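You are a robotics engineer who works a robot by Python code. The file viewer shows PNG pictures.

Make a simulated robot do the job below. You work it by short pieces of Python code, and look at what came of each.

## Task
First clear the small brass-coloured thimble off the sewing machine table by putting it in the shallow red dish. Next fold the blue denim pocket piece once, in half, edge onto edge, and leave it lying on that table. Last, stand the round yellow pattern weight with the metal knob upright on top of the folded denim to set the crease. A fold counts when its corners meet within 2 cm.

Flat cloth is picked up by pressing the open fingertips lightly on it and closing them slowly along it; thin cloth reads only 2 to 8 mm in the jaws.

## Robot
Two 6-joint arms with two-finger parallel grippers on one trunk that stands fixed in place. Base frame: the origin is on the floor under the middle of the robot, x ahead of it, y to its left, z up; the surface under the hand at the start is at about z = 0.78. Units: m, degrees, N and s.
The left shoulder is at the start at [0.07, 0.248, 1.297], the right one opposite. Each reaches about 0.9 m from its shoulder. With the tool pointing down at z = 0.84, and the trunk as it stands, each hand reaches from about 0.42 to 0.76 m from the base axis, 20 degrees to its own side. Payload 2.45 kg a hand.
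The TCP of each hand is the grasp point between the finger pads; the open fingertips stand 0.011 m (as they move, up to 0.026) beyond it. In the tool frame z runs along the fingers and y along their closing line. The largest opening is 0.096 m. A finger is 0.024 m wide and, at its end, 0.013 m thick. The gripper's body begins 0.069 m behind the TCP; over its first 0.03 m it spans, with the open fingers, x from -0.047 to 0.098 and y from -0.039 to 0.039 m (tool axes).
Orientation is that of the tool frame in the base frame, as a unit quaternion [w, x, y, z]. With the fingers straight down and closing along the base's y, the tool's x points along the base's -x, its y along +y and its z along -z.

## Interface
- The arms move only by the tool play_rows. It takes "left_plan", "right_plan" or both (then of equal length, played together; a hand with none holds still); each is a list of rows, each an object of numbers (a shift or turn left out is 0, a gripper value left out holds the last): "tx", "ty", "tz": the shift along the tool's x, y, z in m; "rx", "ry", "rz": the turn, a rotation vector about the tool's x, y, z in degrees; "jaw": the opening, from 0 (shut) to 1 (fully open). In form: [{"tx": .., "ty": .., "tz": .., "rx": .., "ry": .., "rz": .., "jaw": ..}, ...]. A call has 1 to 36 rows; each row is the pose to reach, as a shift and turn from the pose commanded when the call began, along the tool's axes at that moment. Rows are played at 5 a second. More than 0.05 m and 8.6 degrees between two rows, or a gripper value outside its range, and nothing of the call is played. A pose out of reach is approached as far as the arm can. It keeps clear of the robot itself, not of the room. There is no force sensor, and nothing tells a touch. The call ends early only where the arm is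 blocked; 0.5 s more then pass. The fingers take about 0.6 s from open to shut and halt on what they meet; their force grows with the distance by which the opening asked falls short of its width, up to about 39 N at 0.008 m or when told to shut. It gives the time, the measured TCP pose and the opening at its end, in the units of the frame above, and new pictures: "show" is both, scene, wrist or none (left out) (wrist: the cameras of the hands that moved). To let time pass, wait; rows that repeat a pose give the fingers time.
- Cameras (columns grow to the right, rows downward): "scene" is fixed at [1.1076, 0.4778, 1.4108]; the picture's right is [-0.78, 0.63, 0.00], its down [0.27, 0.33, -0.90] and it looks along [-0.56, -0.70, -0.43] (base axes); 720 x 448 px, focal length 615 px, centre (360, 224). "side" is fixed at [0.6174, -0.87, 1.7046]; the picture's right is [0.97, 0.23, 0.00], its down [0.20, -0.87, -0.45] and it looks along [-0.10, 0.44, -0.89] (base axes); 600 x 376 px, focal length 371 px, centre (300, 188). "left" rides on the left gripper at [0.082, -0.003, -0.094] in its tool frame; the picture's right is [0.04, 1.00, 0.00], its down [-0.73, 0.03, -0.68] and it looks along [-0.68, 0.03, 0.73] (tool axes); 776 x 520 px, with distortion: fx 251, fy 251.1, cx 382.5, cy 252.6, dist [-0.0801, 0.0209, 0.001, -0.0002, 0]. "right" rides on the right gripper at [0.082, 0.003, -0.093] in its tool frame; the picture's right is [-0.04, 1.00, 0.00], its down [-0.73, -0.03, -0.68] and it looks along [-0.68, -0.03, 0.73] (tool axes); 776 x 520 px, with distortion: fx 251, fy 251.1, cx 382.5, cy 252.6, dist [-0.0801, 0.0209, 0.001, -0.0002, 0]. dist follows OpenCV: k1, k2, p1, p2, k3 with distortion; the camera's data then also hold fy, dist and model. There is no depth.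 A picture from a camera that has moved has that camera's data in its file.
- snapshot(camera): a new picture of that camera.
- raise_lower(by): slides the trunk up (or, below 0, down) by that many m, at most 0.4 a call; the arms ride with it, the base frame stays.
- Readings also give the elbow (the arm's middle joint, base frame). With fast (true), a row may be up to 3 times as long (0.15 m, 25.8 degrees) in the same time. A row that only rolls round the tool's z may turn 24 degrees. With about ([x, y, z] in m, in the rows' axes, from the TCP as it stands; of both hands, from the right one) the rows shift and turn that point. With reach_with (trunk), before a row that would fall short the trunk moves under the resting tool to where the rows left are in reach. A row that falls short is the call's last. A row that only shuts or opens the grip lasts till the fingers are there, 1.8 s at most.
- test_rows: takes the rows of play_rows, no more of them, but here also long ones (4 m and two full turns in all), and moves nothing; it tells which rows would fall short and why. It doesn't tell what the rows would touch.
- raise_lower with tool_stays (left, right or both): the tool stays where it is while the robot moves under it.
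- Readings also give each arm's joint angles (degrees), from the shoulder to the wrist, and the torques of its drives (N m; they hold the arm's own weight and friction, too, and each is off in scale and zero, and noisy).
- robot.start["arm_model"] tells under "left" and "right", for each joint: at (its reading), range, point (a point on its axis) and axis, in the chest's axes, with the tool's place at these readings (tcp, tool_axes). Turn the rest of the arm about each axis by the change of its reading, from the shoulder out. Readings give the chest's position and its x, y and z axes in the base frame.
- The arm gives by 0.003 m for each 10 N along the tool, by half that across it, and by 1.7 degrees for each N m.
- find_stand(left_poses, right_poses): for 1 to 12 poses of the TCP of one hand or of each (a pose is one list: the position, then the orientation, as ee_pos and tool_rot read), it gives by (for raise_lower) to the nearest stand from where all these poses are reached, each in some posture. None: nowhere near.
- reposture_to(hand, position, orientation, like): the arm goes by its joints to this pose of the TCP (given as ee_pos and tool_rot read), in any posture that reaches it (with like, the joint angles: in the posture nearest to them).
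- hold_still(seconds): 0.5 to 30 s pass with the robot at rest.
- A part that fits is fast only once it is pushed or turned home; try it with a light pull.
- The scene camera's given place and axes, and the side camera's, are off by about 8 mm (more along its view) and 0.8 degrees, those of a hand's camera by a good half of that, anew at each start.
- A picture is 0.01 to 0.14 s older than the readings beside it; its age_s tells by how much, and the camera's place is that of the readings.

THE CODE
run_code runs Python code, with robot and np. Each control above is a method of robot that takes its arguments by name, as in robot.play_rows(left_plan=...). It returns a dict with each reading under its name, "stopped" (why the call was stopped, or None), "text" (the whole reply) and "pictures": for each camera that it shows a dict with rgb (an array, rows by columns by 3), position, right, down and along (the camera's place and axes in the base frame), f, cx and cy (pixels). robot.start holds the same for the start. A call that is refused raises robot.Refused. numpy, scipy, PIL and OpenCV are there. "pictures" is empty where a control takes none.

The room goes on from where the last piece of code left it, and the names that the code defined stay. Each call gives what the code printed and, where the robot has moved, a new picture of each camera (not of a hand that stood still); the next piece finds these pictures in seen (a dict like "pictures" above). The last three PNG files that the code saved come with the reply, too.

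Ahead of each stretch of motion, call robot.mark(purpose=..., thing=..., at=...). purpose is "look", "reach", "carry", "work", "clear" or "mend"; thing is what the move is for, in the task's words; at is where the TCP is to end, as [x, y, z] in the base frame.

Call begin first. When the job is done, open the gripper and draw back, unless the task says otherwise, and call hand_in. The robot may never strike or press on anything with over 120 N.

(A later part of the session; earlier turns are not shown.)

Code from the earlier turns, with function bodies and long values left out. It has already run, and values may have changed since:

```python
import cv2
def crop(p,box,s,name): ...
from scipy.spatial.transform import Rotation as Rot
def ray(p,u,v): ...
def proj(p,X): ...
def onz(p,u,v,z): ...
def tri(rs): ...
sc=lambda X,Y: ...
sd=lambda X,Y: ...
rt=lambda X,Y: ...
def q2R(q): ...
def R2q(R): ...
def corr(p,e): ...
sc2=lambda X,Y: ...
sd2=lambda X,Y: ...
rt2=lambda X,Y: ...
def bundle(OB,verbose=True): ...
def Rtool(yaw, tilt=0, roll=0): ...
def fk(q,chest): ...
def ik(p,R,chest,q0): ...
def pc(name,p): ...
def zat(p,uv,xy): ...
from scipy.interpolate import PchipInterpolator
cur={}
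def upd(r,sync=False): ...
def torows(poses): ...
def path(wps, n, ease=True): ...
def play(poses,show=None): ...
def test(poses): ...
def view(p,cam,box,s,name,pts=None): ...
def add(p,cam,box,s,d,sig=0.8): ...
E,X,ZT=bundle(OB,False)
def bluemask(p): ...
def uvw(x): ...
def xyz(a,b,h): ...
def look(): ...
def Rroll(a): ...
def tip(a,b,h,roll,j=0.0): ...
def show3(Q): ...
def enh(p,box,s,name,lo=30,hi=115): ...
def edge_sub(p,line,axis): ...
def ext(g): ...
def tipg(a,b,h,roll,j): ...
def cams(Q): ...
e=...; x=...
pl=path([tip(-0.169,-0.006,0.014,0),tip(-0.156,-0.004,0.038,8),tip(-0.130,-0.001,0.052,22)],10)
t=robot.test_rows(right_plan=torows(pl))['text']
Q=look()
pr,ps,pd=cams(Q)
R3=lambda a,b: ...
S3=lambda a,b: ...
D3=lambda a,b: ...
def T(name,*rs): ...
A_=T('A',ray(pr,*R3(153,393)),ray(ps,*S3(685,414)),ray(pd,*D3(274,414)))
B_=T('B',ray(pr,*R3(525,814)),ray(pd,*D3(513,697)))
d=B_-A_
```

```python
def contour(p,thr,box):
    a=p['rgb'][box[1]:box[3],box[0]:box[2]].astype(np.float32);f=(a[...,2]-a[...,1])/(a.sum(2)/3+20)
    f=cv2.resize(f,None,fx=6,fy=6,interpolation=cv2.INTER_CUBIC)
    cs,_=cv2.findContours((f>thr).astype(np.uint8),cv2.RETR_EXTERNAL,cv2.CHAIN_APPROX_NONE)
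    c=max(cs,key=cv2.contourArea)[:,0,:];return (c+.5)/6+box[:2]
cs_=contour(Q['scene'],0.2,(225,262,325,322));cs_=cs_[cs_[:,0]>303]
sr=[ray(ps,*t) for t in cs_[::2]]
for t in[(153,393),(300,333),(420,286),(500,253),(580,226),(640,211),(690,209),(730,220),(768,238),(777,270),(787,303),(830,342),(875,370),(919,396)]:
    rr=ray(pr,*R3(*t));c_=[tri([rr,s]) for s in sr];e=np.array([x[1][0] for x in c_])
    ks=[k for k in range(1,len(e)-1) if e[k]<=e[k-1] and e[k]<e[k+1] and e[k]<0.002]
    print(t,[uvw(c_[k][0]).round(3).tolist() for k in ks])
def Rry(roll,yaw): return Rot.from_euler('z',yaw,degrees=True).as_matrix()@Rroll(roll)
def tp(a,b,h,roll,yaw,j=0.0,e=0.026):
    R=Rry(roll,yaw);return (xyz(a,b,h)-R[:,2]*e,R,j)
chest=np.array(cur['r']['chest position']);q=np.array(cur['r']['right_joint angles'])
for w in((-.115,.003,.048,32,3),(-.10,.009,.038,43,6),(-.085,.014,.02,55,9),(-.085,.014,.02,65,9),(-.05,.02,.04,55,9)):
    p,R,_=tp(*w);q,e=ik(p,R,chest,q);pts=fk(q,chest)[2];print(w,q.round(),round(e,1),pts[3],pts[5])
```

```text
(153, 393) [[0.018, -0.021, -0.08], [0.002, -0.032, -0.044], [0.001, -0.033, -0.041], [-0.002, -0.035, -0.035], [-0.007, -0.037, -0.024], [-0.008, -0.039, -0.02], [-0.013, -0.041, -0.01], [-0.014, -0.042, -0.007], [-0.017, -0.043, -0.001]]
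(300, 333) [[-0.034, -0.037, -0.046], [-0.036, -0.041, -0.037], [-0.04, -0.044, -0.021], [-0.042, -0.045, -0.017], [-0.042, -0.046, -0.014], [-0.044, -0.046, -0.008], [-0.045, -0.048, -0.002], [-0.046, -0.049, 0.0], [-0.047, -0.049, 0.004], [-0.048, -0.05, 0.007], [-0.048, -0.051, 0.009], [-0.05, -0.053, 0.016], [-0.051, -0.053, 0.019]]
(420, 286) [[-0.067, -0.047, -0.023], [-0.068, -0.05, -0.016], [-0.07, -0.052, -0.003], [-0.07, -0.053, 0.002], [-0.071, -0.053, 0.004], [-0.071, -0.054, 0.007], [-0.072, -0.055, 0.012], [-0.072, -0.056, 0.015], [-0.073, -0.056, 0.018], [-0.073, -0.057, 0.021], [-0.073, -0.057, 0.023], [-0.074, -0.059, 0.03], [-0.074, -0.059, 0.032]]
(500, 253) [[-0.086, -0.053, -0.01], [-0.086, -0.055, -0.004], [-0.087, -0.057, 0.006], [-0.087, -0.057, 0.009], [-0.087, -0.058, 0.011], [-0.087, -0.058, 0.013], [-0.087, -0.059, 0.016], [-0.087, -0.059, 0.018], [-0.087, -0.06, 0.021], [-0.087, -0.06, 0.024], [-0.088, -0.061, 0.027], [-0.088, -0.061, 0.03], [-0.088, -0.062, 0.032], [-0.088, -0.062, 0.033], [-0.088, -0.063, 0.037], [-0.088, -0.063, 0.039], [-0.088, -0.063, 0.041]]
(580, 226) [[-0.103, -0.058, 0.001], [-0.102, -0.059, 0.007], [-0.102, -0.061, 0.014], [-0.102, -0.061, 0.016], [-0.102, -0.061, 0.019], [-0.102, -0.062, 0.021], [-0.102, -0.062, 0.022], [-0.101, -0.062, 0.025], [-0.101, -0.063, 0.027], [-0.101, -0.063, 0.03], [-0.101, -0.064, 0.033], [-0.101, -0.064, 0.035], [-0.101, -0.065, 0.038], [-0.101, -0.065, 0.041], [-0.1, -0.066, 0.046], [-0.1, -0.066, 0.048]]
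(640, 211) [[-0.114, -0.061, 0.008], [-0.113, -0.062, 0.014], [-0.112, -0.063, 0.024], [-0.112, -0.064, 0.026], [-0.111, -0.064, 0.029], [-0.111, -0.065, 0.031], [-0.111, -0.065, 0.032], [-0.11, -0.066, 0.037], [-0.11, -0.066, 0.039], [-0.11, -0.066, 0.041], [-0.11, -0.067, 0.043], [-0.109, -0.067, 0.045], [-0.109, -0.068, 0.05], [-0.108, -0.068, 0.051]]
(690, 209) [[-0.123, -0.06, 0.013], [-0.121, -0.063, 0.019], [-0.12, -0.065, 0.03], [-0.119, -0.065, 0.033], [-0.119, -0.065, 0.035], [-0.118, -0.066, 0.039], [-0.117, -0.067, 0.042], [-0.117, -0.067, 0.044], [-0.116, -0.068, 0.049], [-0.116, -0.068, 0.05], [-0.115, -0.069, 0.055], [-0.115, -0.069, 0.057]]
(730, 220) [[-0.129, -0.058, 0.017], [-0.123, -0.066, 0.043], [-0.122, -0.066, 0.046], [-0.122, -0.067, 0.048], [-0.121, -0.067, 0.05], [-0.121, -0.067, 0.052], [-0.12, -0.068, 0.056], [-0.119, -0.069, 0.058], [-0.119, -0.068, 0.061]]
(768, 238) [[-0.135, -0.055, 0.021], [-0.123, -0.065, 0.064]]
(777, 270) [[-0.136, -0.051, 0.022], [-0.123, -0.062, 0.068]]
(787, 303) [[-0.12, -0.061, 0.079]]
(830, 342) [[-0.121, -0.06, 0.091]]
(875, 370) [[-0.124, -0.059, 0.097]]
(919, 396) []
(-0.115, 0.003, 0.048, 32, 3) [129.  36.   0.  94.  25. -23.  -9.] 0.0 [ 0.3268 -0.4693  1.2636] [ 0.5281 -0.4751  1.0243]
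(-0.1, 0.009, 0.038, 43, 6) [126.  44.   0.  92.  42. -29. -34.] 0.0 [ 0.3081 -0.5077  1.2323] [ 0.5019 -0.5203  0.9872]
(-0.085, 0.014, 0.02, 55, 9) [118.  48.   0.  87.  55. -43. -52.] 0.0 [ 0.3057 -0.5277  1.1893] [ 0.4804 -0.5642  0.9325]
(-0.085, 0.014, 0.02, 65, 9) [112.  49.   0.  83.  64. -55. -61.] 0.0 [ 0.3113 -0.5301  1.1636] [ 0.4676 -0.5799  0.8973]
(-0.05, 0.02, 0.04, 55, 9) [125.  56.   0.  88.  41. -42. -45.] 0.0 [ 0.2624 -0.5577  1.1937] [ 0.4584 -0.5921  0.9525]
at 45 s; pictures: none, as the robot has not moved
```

```python
pl=path([tp(-.112,.004,.048,33,3.5),tp(-.097,.010,.037,44,6.5),tp(-.086,.015,.021,55,9)],10)
t=robot.test_rows(right_plan=torows(pl))['text'];print(t);assert 'every row' in t
robot.mark(purpose='work',thing='blue denim pocket piece',at=pl[-1][0].tolist())
r=play(pl)
Q=look();Q5=Q;show3(Q);print('tip',uvw(cur['p']+cur['R'][:,2]*.026))
```

```text
every row is in reach
stopped None t 51.3 p [ 0.5863 -0.4302  0.8156] cmd [ 0.5883 -0.4328  0.815 ] rot err [ 0.28  0.24 -0.37] gap 0.0016 
 q [119.3, 48.7, 0.0, 88.3, 55.0, -42.3, -52.6] tau [15.63, -7.94, 1.61, -4.24, 0.44, -0.52, -0.14] chest [0.005, -0.0015, 1.0992]
tip [-0.0862  0.0118  0.0217]
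at 52 s; pictures: scene, right, side, a.png, b.png, c.png
```

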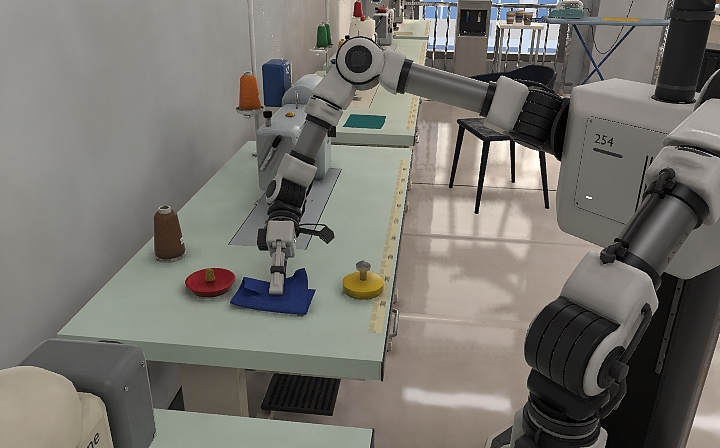

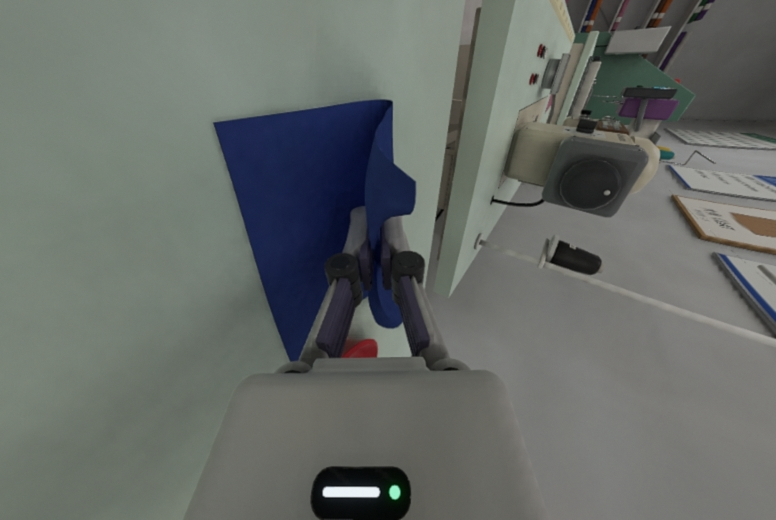

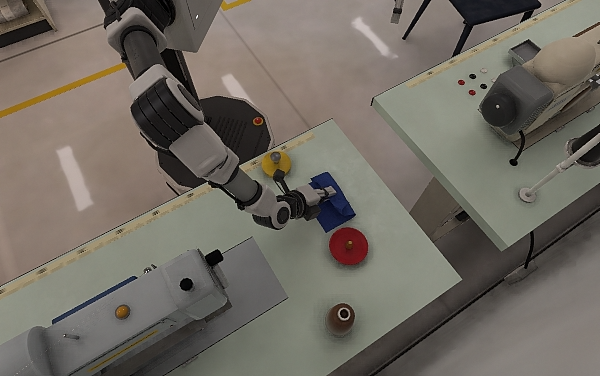

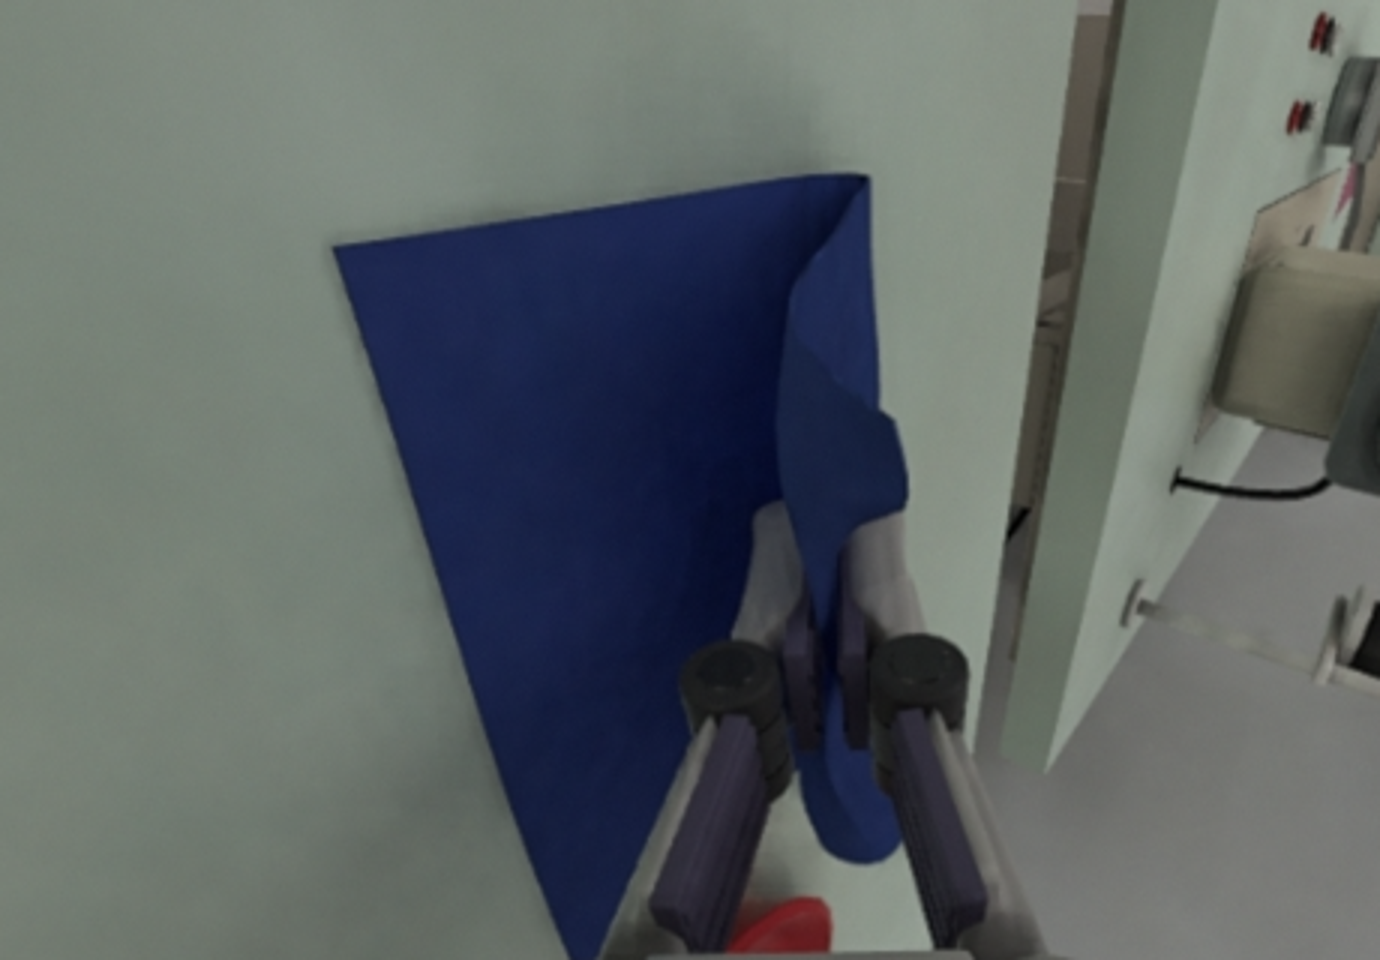

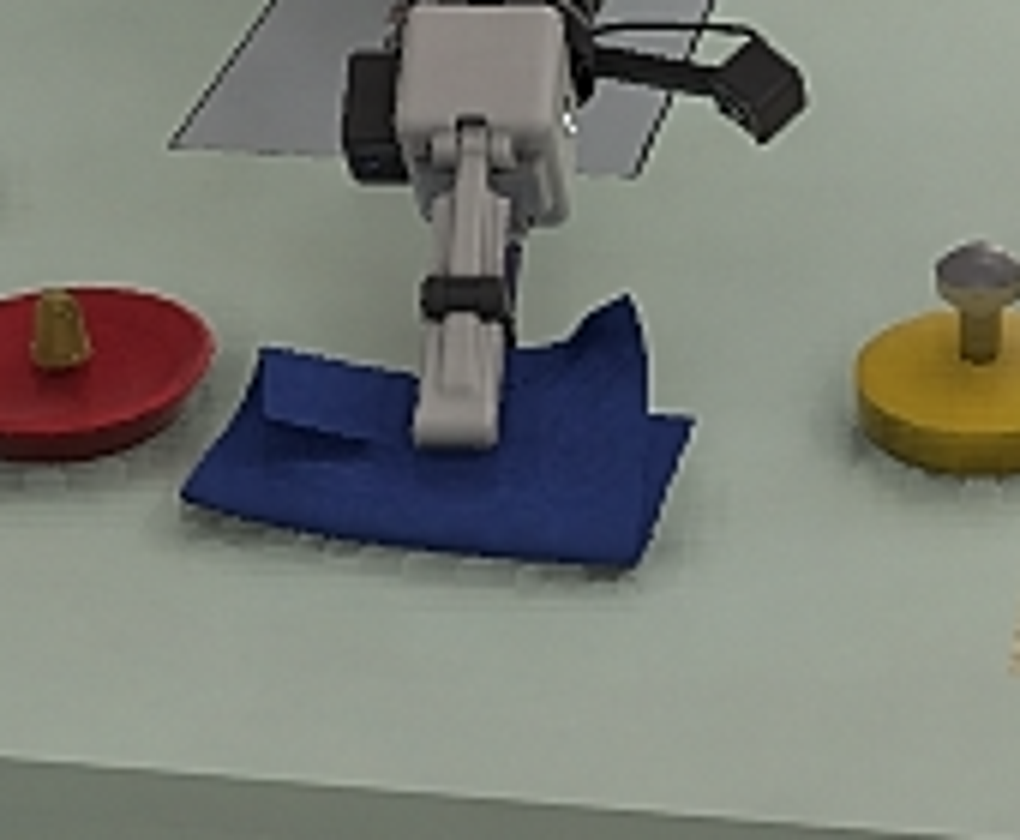

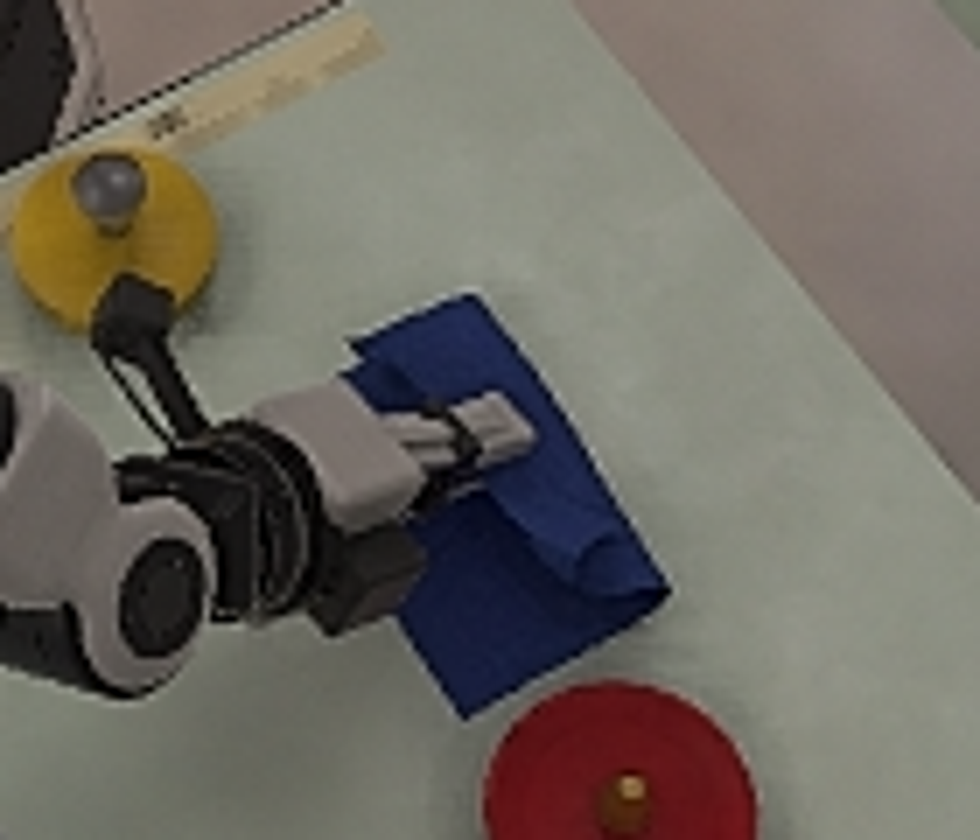

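```python
pr,ps,pd=cams(Q)
A_=T('A',ray(pr,*R3(333,246)),ray(ps,*S3(696,419)))
B_=uvw(onz(pd,*D3(464,722),ZT+.002));print('B',B_,'AB line',uvw(onz(pr,*R3(570,958),ZT+.002)))
FA=T('fold A side',ray(pr,*R3(868,176)),ray(ps,*S3(636,569)),ray(pd,*D3(476,293)))
FB=T('fold B side',ray(ps,*S3(180,494)),ray(pd,*D3(672,593)))
D_=T('D',ray(pr,*R3(893,418)),ray(ps,*S3(628,294)),ray(pd,*D3(348,342)))
C_=T('C',ray(ps,*S3(264,420)),ray(pd,*D3(622,532)))
Cc=T('C curl',ray(ps,*S3(260,350)),ray(pd,*D3(572,584)))
d=B_-A_;print('mid',(A_+B_)/2,'axis angle',np.degrees(np.arctan2(-d[0],d[1])),np.linalg.norm(d))
d=FB-FA;print('fold mid',(FA+FB)/2,'axis angle',np.degrees(np.arctan2(-d[0],d[1])),np.linalg.norm(d))
print('A-FA',np.linalg.norm(A_-FA),'B-FB',np.linalg.norm(B_-FB),'D-FA',np.linalg.norm(D_-FA),'Cc-FB',np.linalg.norm(Cc-FB),'C-Cc',np.linalg.norm(C_-Cc))
view(Q['right'],'right',(330,85,440,345),5,'a.png')
enh(Q['scene'],(225,262,325,322),12,'b.png',20,110)
enh(Q['side'],(300,165,365,240),14,'c.png',15,110)
```

```text
A [-0.0198 -0.0487  0.0006] [0.0, 0.0]
B [-0.019   0.1006  0.002 ] AB line [-0.0207  0.0908  0.002 ]
fold A side [-0.1171 -0.0531  0.0057] [0.002, 0.0015, 0.002]
fold B side [-0.1122  0.0964  0.0111] [0.0, 0.0]
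D [-0.0441 -0.0341  0.0599] [0.0008, 0.0008, 0.0007]
C [-0.1008  0.0722  0.0338] [0.0011, 0.0011]
C curl [-0.071   0.0835  0.0413] [0.0011, 0.0011]
mid [-0.0194  0.0259  0.0013] axis angle -0.3182625534979997 0.14927864840275293
fold mid [-0.1146  0.0217  0.0084] axis angle -1.8946061599984882 0.14973975937193668
A-FA 0.09751781491268945 B-FB 0.09369731592047344 D-FA 0.09288617599923707 Cc-FB 0.05270592909817411 C-Cc 0.03273310226670931
at 52 s; pictures: a.png, b.png, c.png
```

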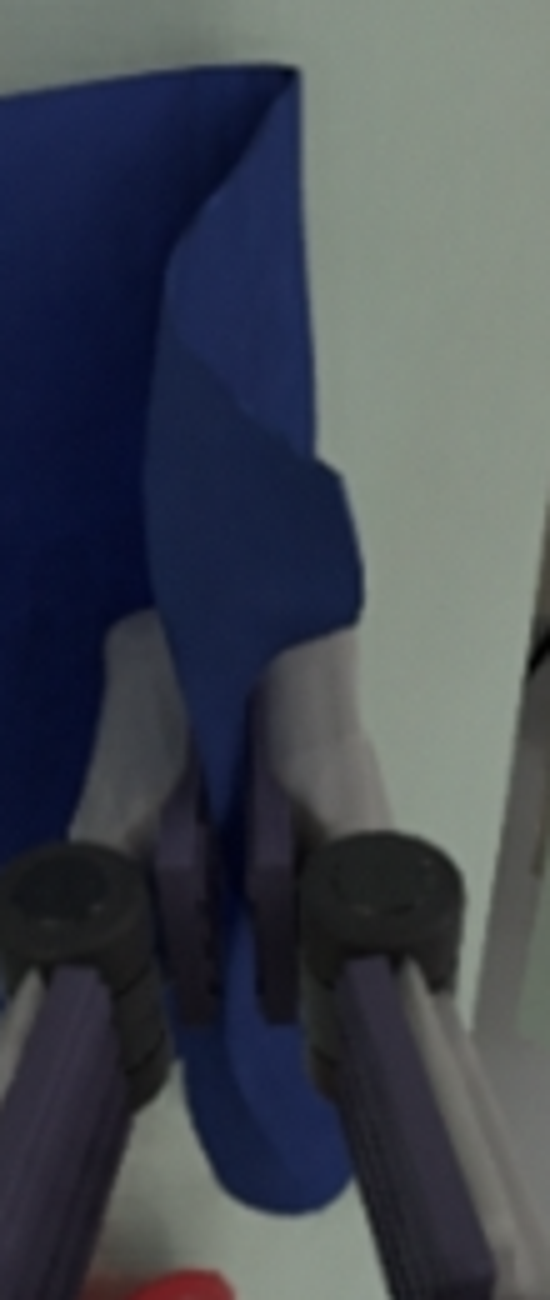

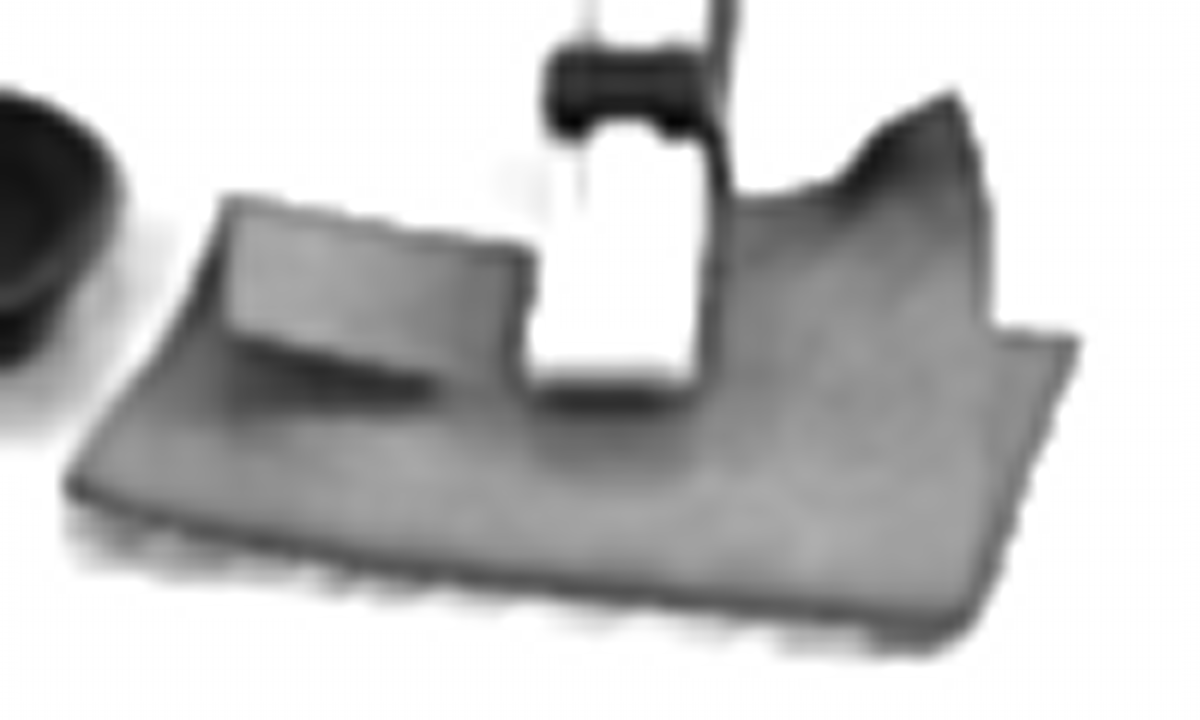

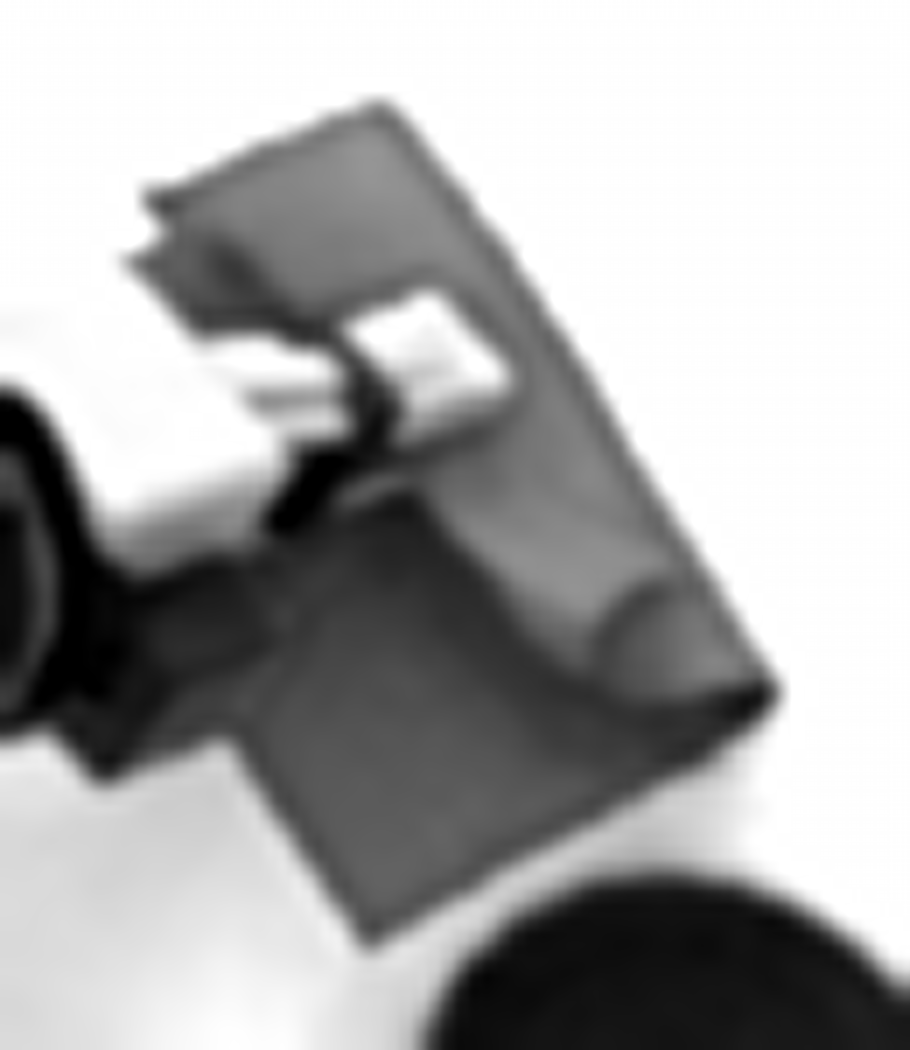

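```python
def low(a,b,h,roll,yaw,j):
    R=Rry(roll,yaw);return (xyz(a,b,h)+R[:,1]*j/2-R[:,2]*(ext(j)+0.002*max(0,1-j/0.02)),R,j)
pl=[low(-.086+0.002*s,.015,.021-0.004*s,55,9,0.055*s) for s in (0.12,0.28,0.46,0.64,0.82,1.0)]
print([uvw(p[0]) for p in pl],uvw(cur['cp']))
robot.mark(purpose='clear',thing='blue denim pocket piece',at=pl[-1][0].tolist())
r=play(pl)
Q=look();Q6=Q;show3(Q)
```

```text
[array([-0.0664,  0.0181,  0.0383]), array([-0.0687,  0.0177,  0.0412]), array([-0.0712,  0.0172,  0.0444]), array([-0.0738,  0.0167,  0.0477]), array([-0.0768,  0.0162,  0.0506]), array([-0.0803,  0.0156,  0.0532])] [-0.065   0.0183  0.0359]
stopped None t 53.9 p [ 0.5952 -0.4176  0.8327] cmd [ 0.5979 -0.4205  0.8323] rot err [ 0.4   0.26 -0.44] gap 0.055 
 q [121.7, 47.2, 0.0, 89.7, 55.1, -40.8, -50.8] tau [16.95, -8.06, 1.67, -4.73, 0.57, -0.82, -0.18] chest [0.0053, -0.0016, 1.0992]
at 54 s; pictures: scene, right, side, a.png, b.png, c.png
```

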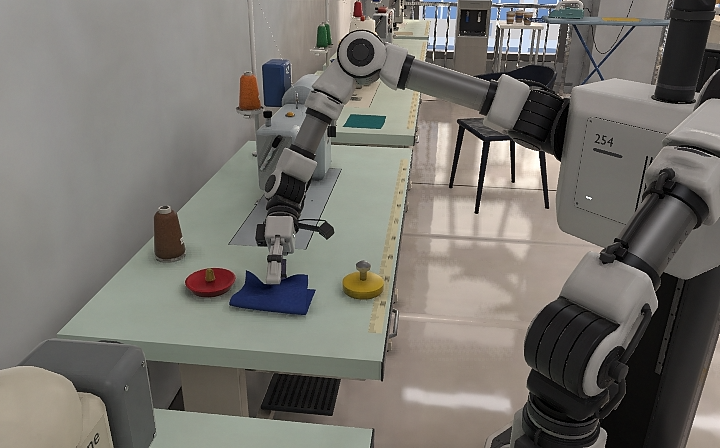

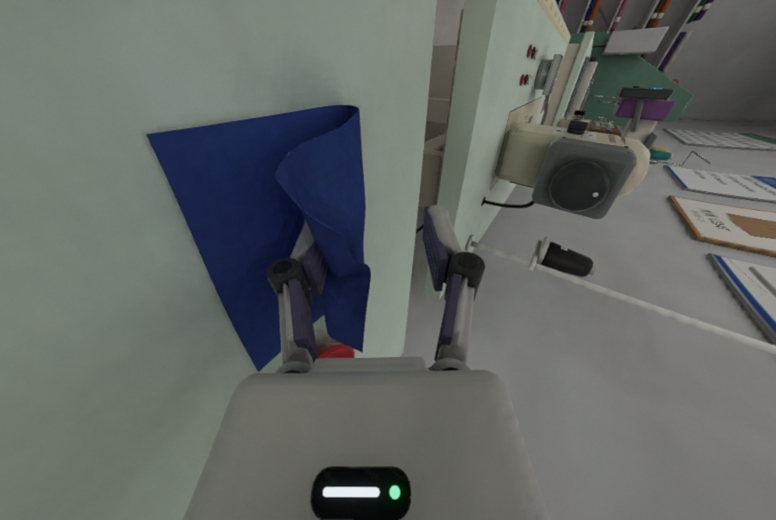

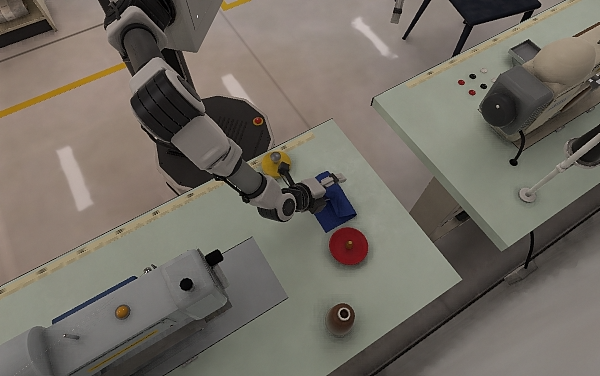

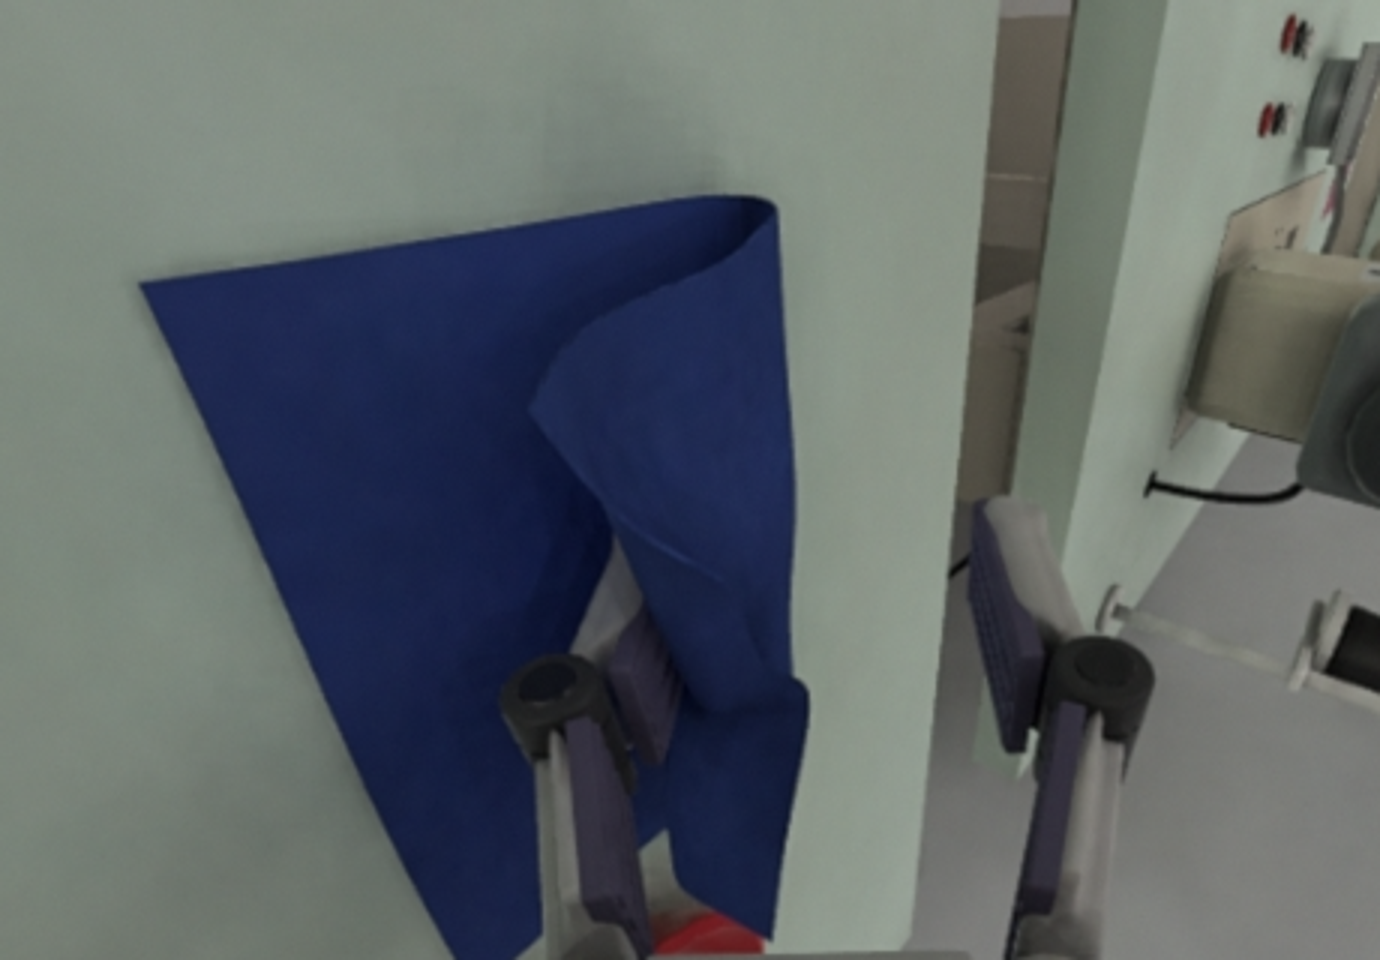

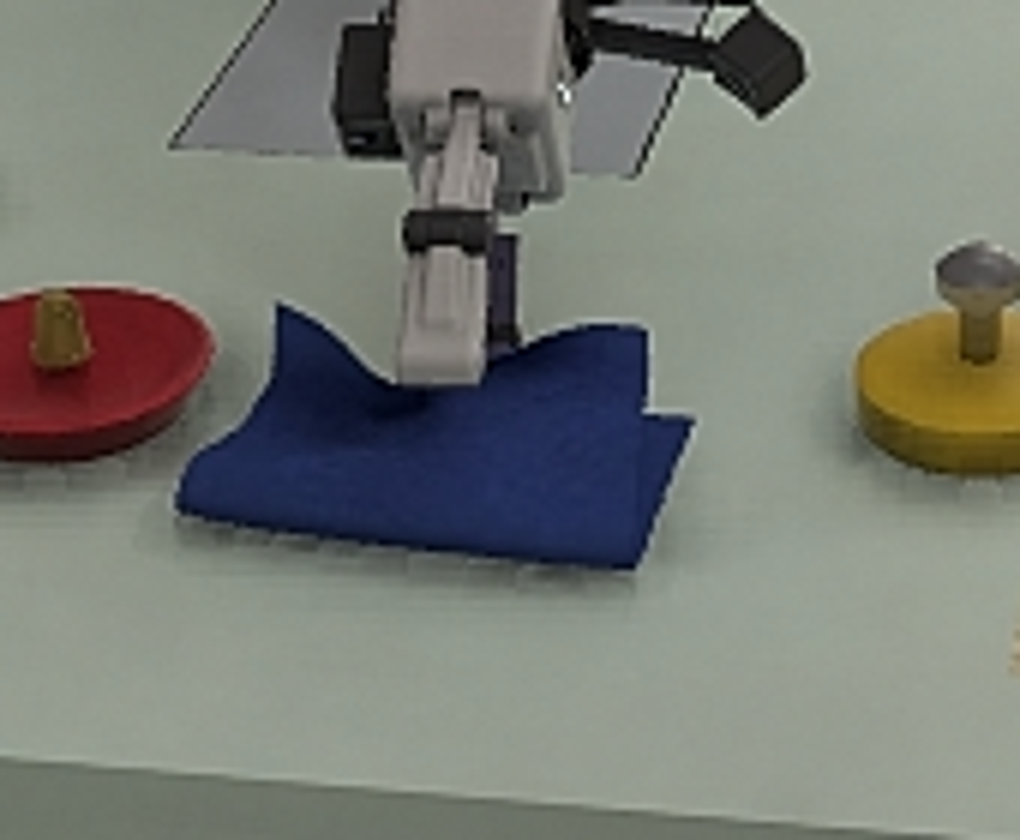

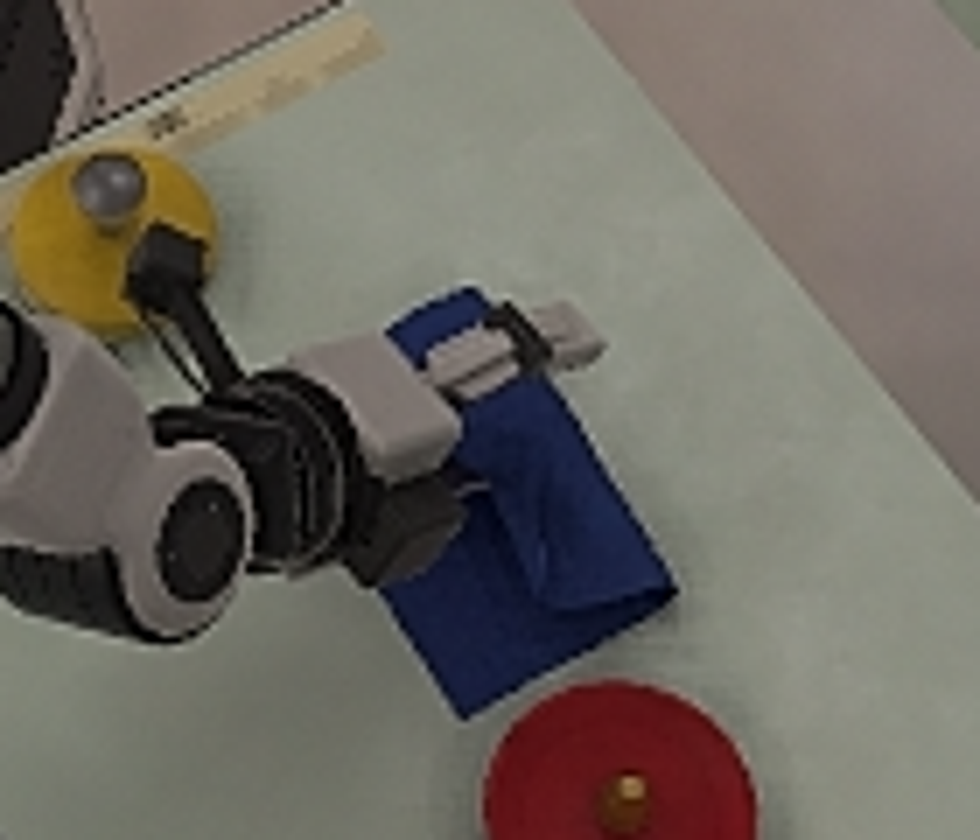

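```python
Q=look();Q6=Q
enh(Q['right'],(260,95,390,365),4,'a.png',25,95)
enh(Q['scene'],(225,262,325,322),12,'b.png',20,110)
enh(Q['side'],(300,165,365,240),14,'c.png',15,110)
pr,ps,pd=cams(Q)
T('D',ray(pr,*R3(530,408)),ray(ps,*S3(648,328)))
T('C',ray(pr,*R3(773,940)),ray(ps,*S3(278,302)))
T('edge mid',ray(pr,*R3(802,685)),ray(ps,*S3(400,405)))
FB=T('fold B side',ray(ps,*S3(175,505)),ray(pd,*D3(679,592)))
```

```text
D [-0.0393 -0.0379  0.0451] [0.0005, 0.0005]
C [-0.0623  0.0788  0.056 ] [0.0009, 0.0009]
edge mid [-0.0903  0.0318  0.0409] [0.0035, 0.0035]
fold B side [-0.1155  0.0969  0.009 ] [0.0002, 0.0002]
at 54 s; pictures: a.png, b.png, c.png
```

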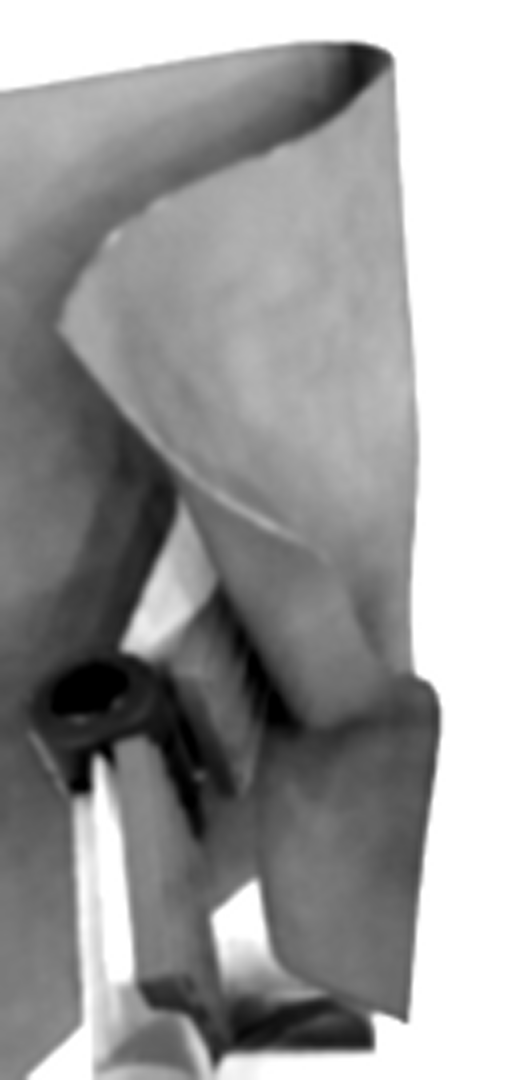

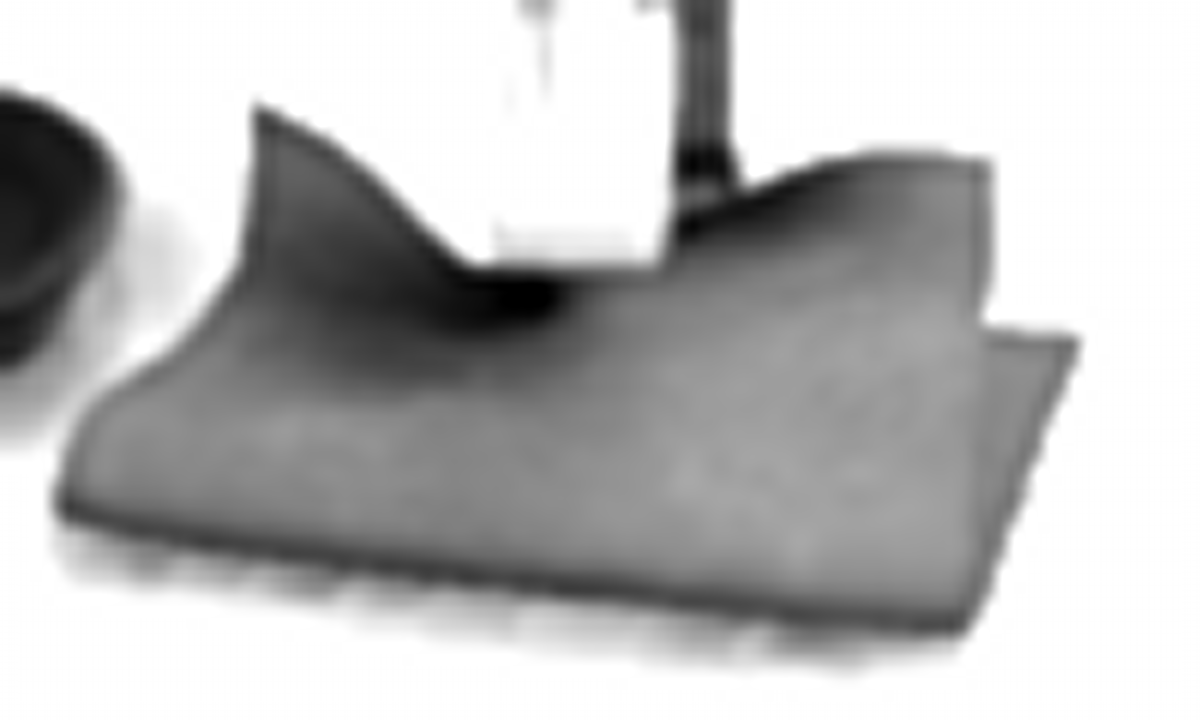

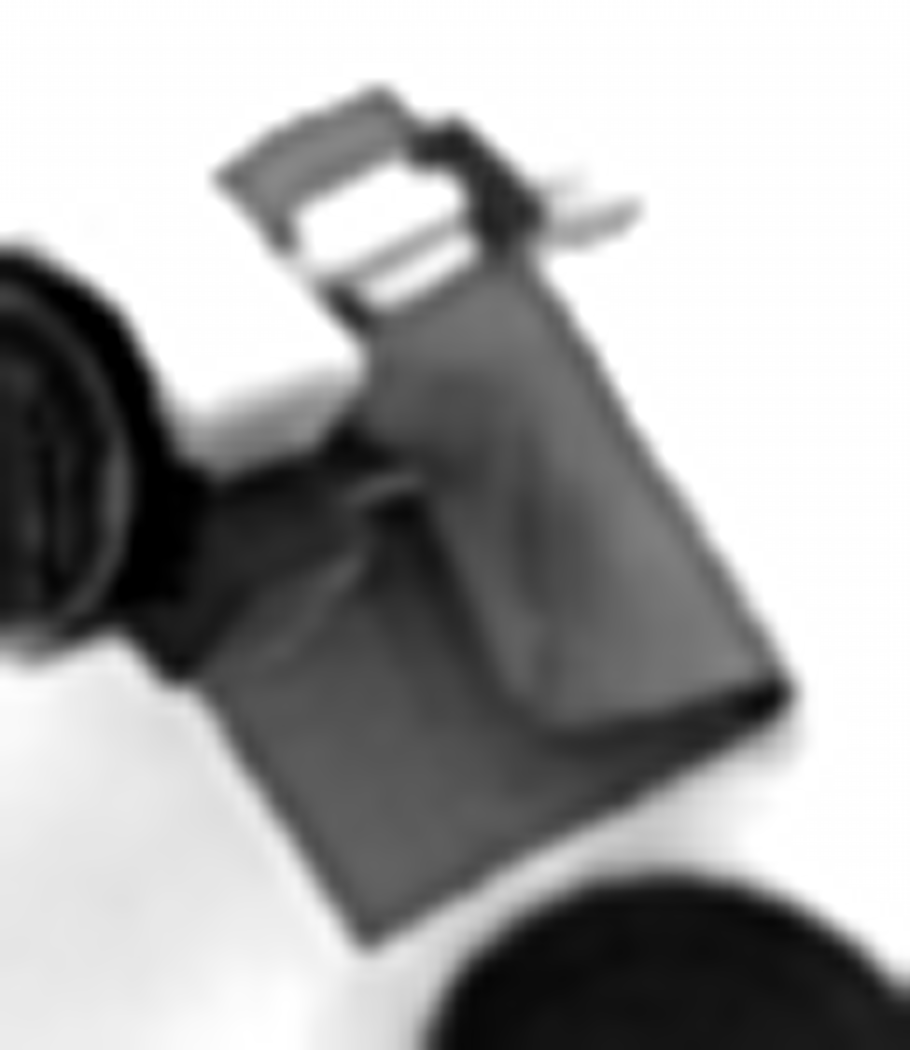

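```python
ws=np.array([[-.084,.015,.017,55,9,.055],[-.055,.018,.0155,46,6,.063],[-.010,.022,.014,27,2,.08]])
f=PchipInterpolator([0,.4,1],ws);t=np.arange(1,10)/9;t=0.5*t+0.5*(0.5-0.5*np.cos(np.pi*t))
pl=[low(*w) for w in f(t)]
tt=robot.test_rows(right_plan=torows(pl))['text'];print(tt);assert 'every row' in tt
robot.mark(purpose='clear',thing='blue denim pocket piece',at=pl[-1][0].tolist())
r=play(pl)
Q=look();Q7=Q;show3(Q)
```

```text
every row is in reach
stopped None t 57.0 p [ 0.5701 -0.4502  0.8274] cmd [ 0.5697 -0.4531  0.8271] rot err [ 0.66  0.17 -0.65] gap 0.0794 
 q [130.6, 44.8, 0.0, 95.2, -0.5, -22.0, 9.1] tau [17.14, -9.89, 1.69, -4.64, 0.39, 0.12, -0.16] chest [0.0053, -0.0015, 1.0992]
at 57 s; pictures: scene, right, side, a.png, b.png, c.png
```

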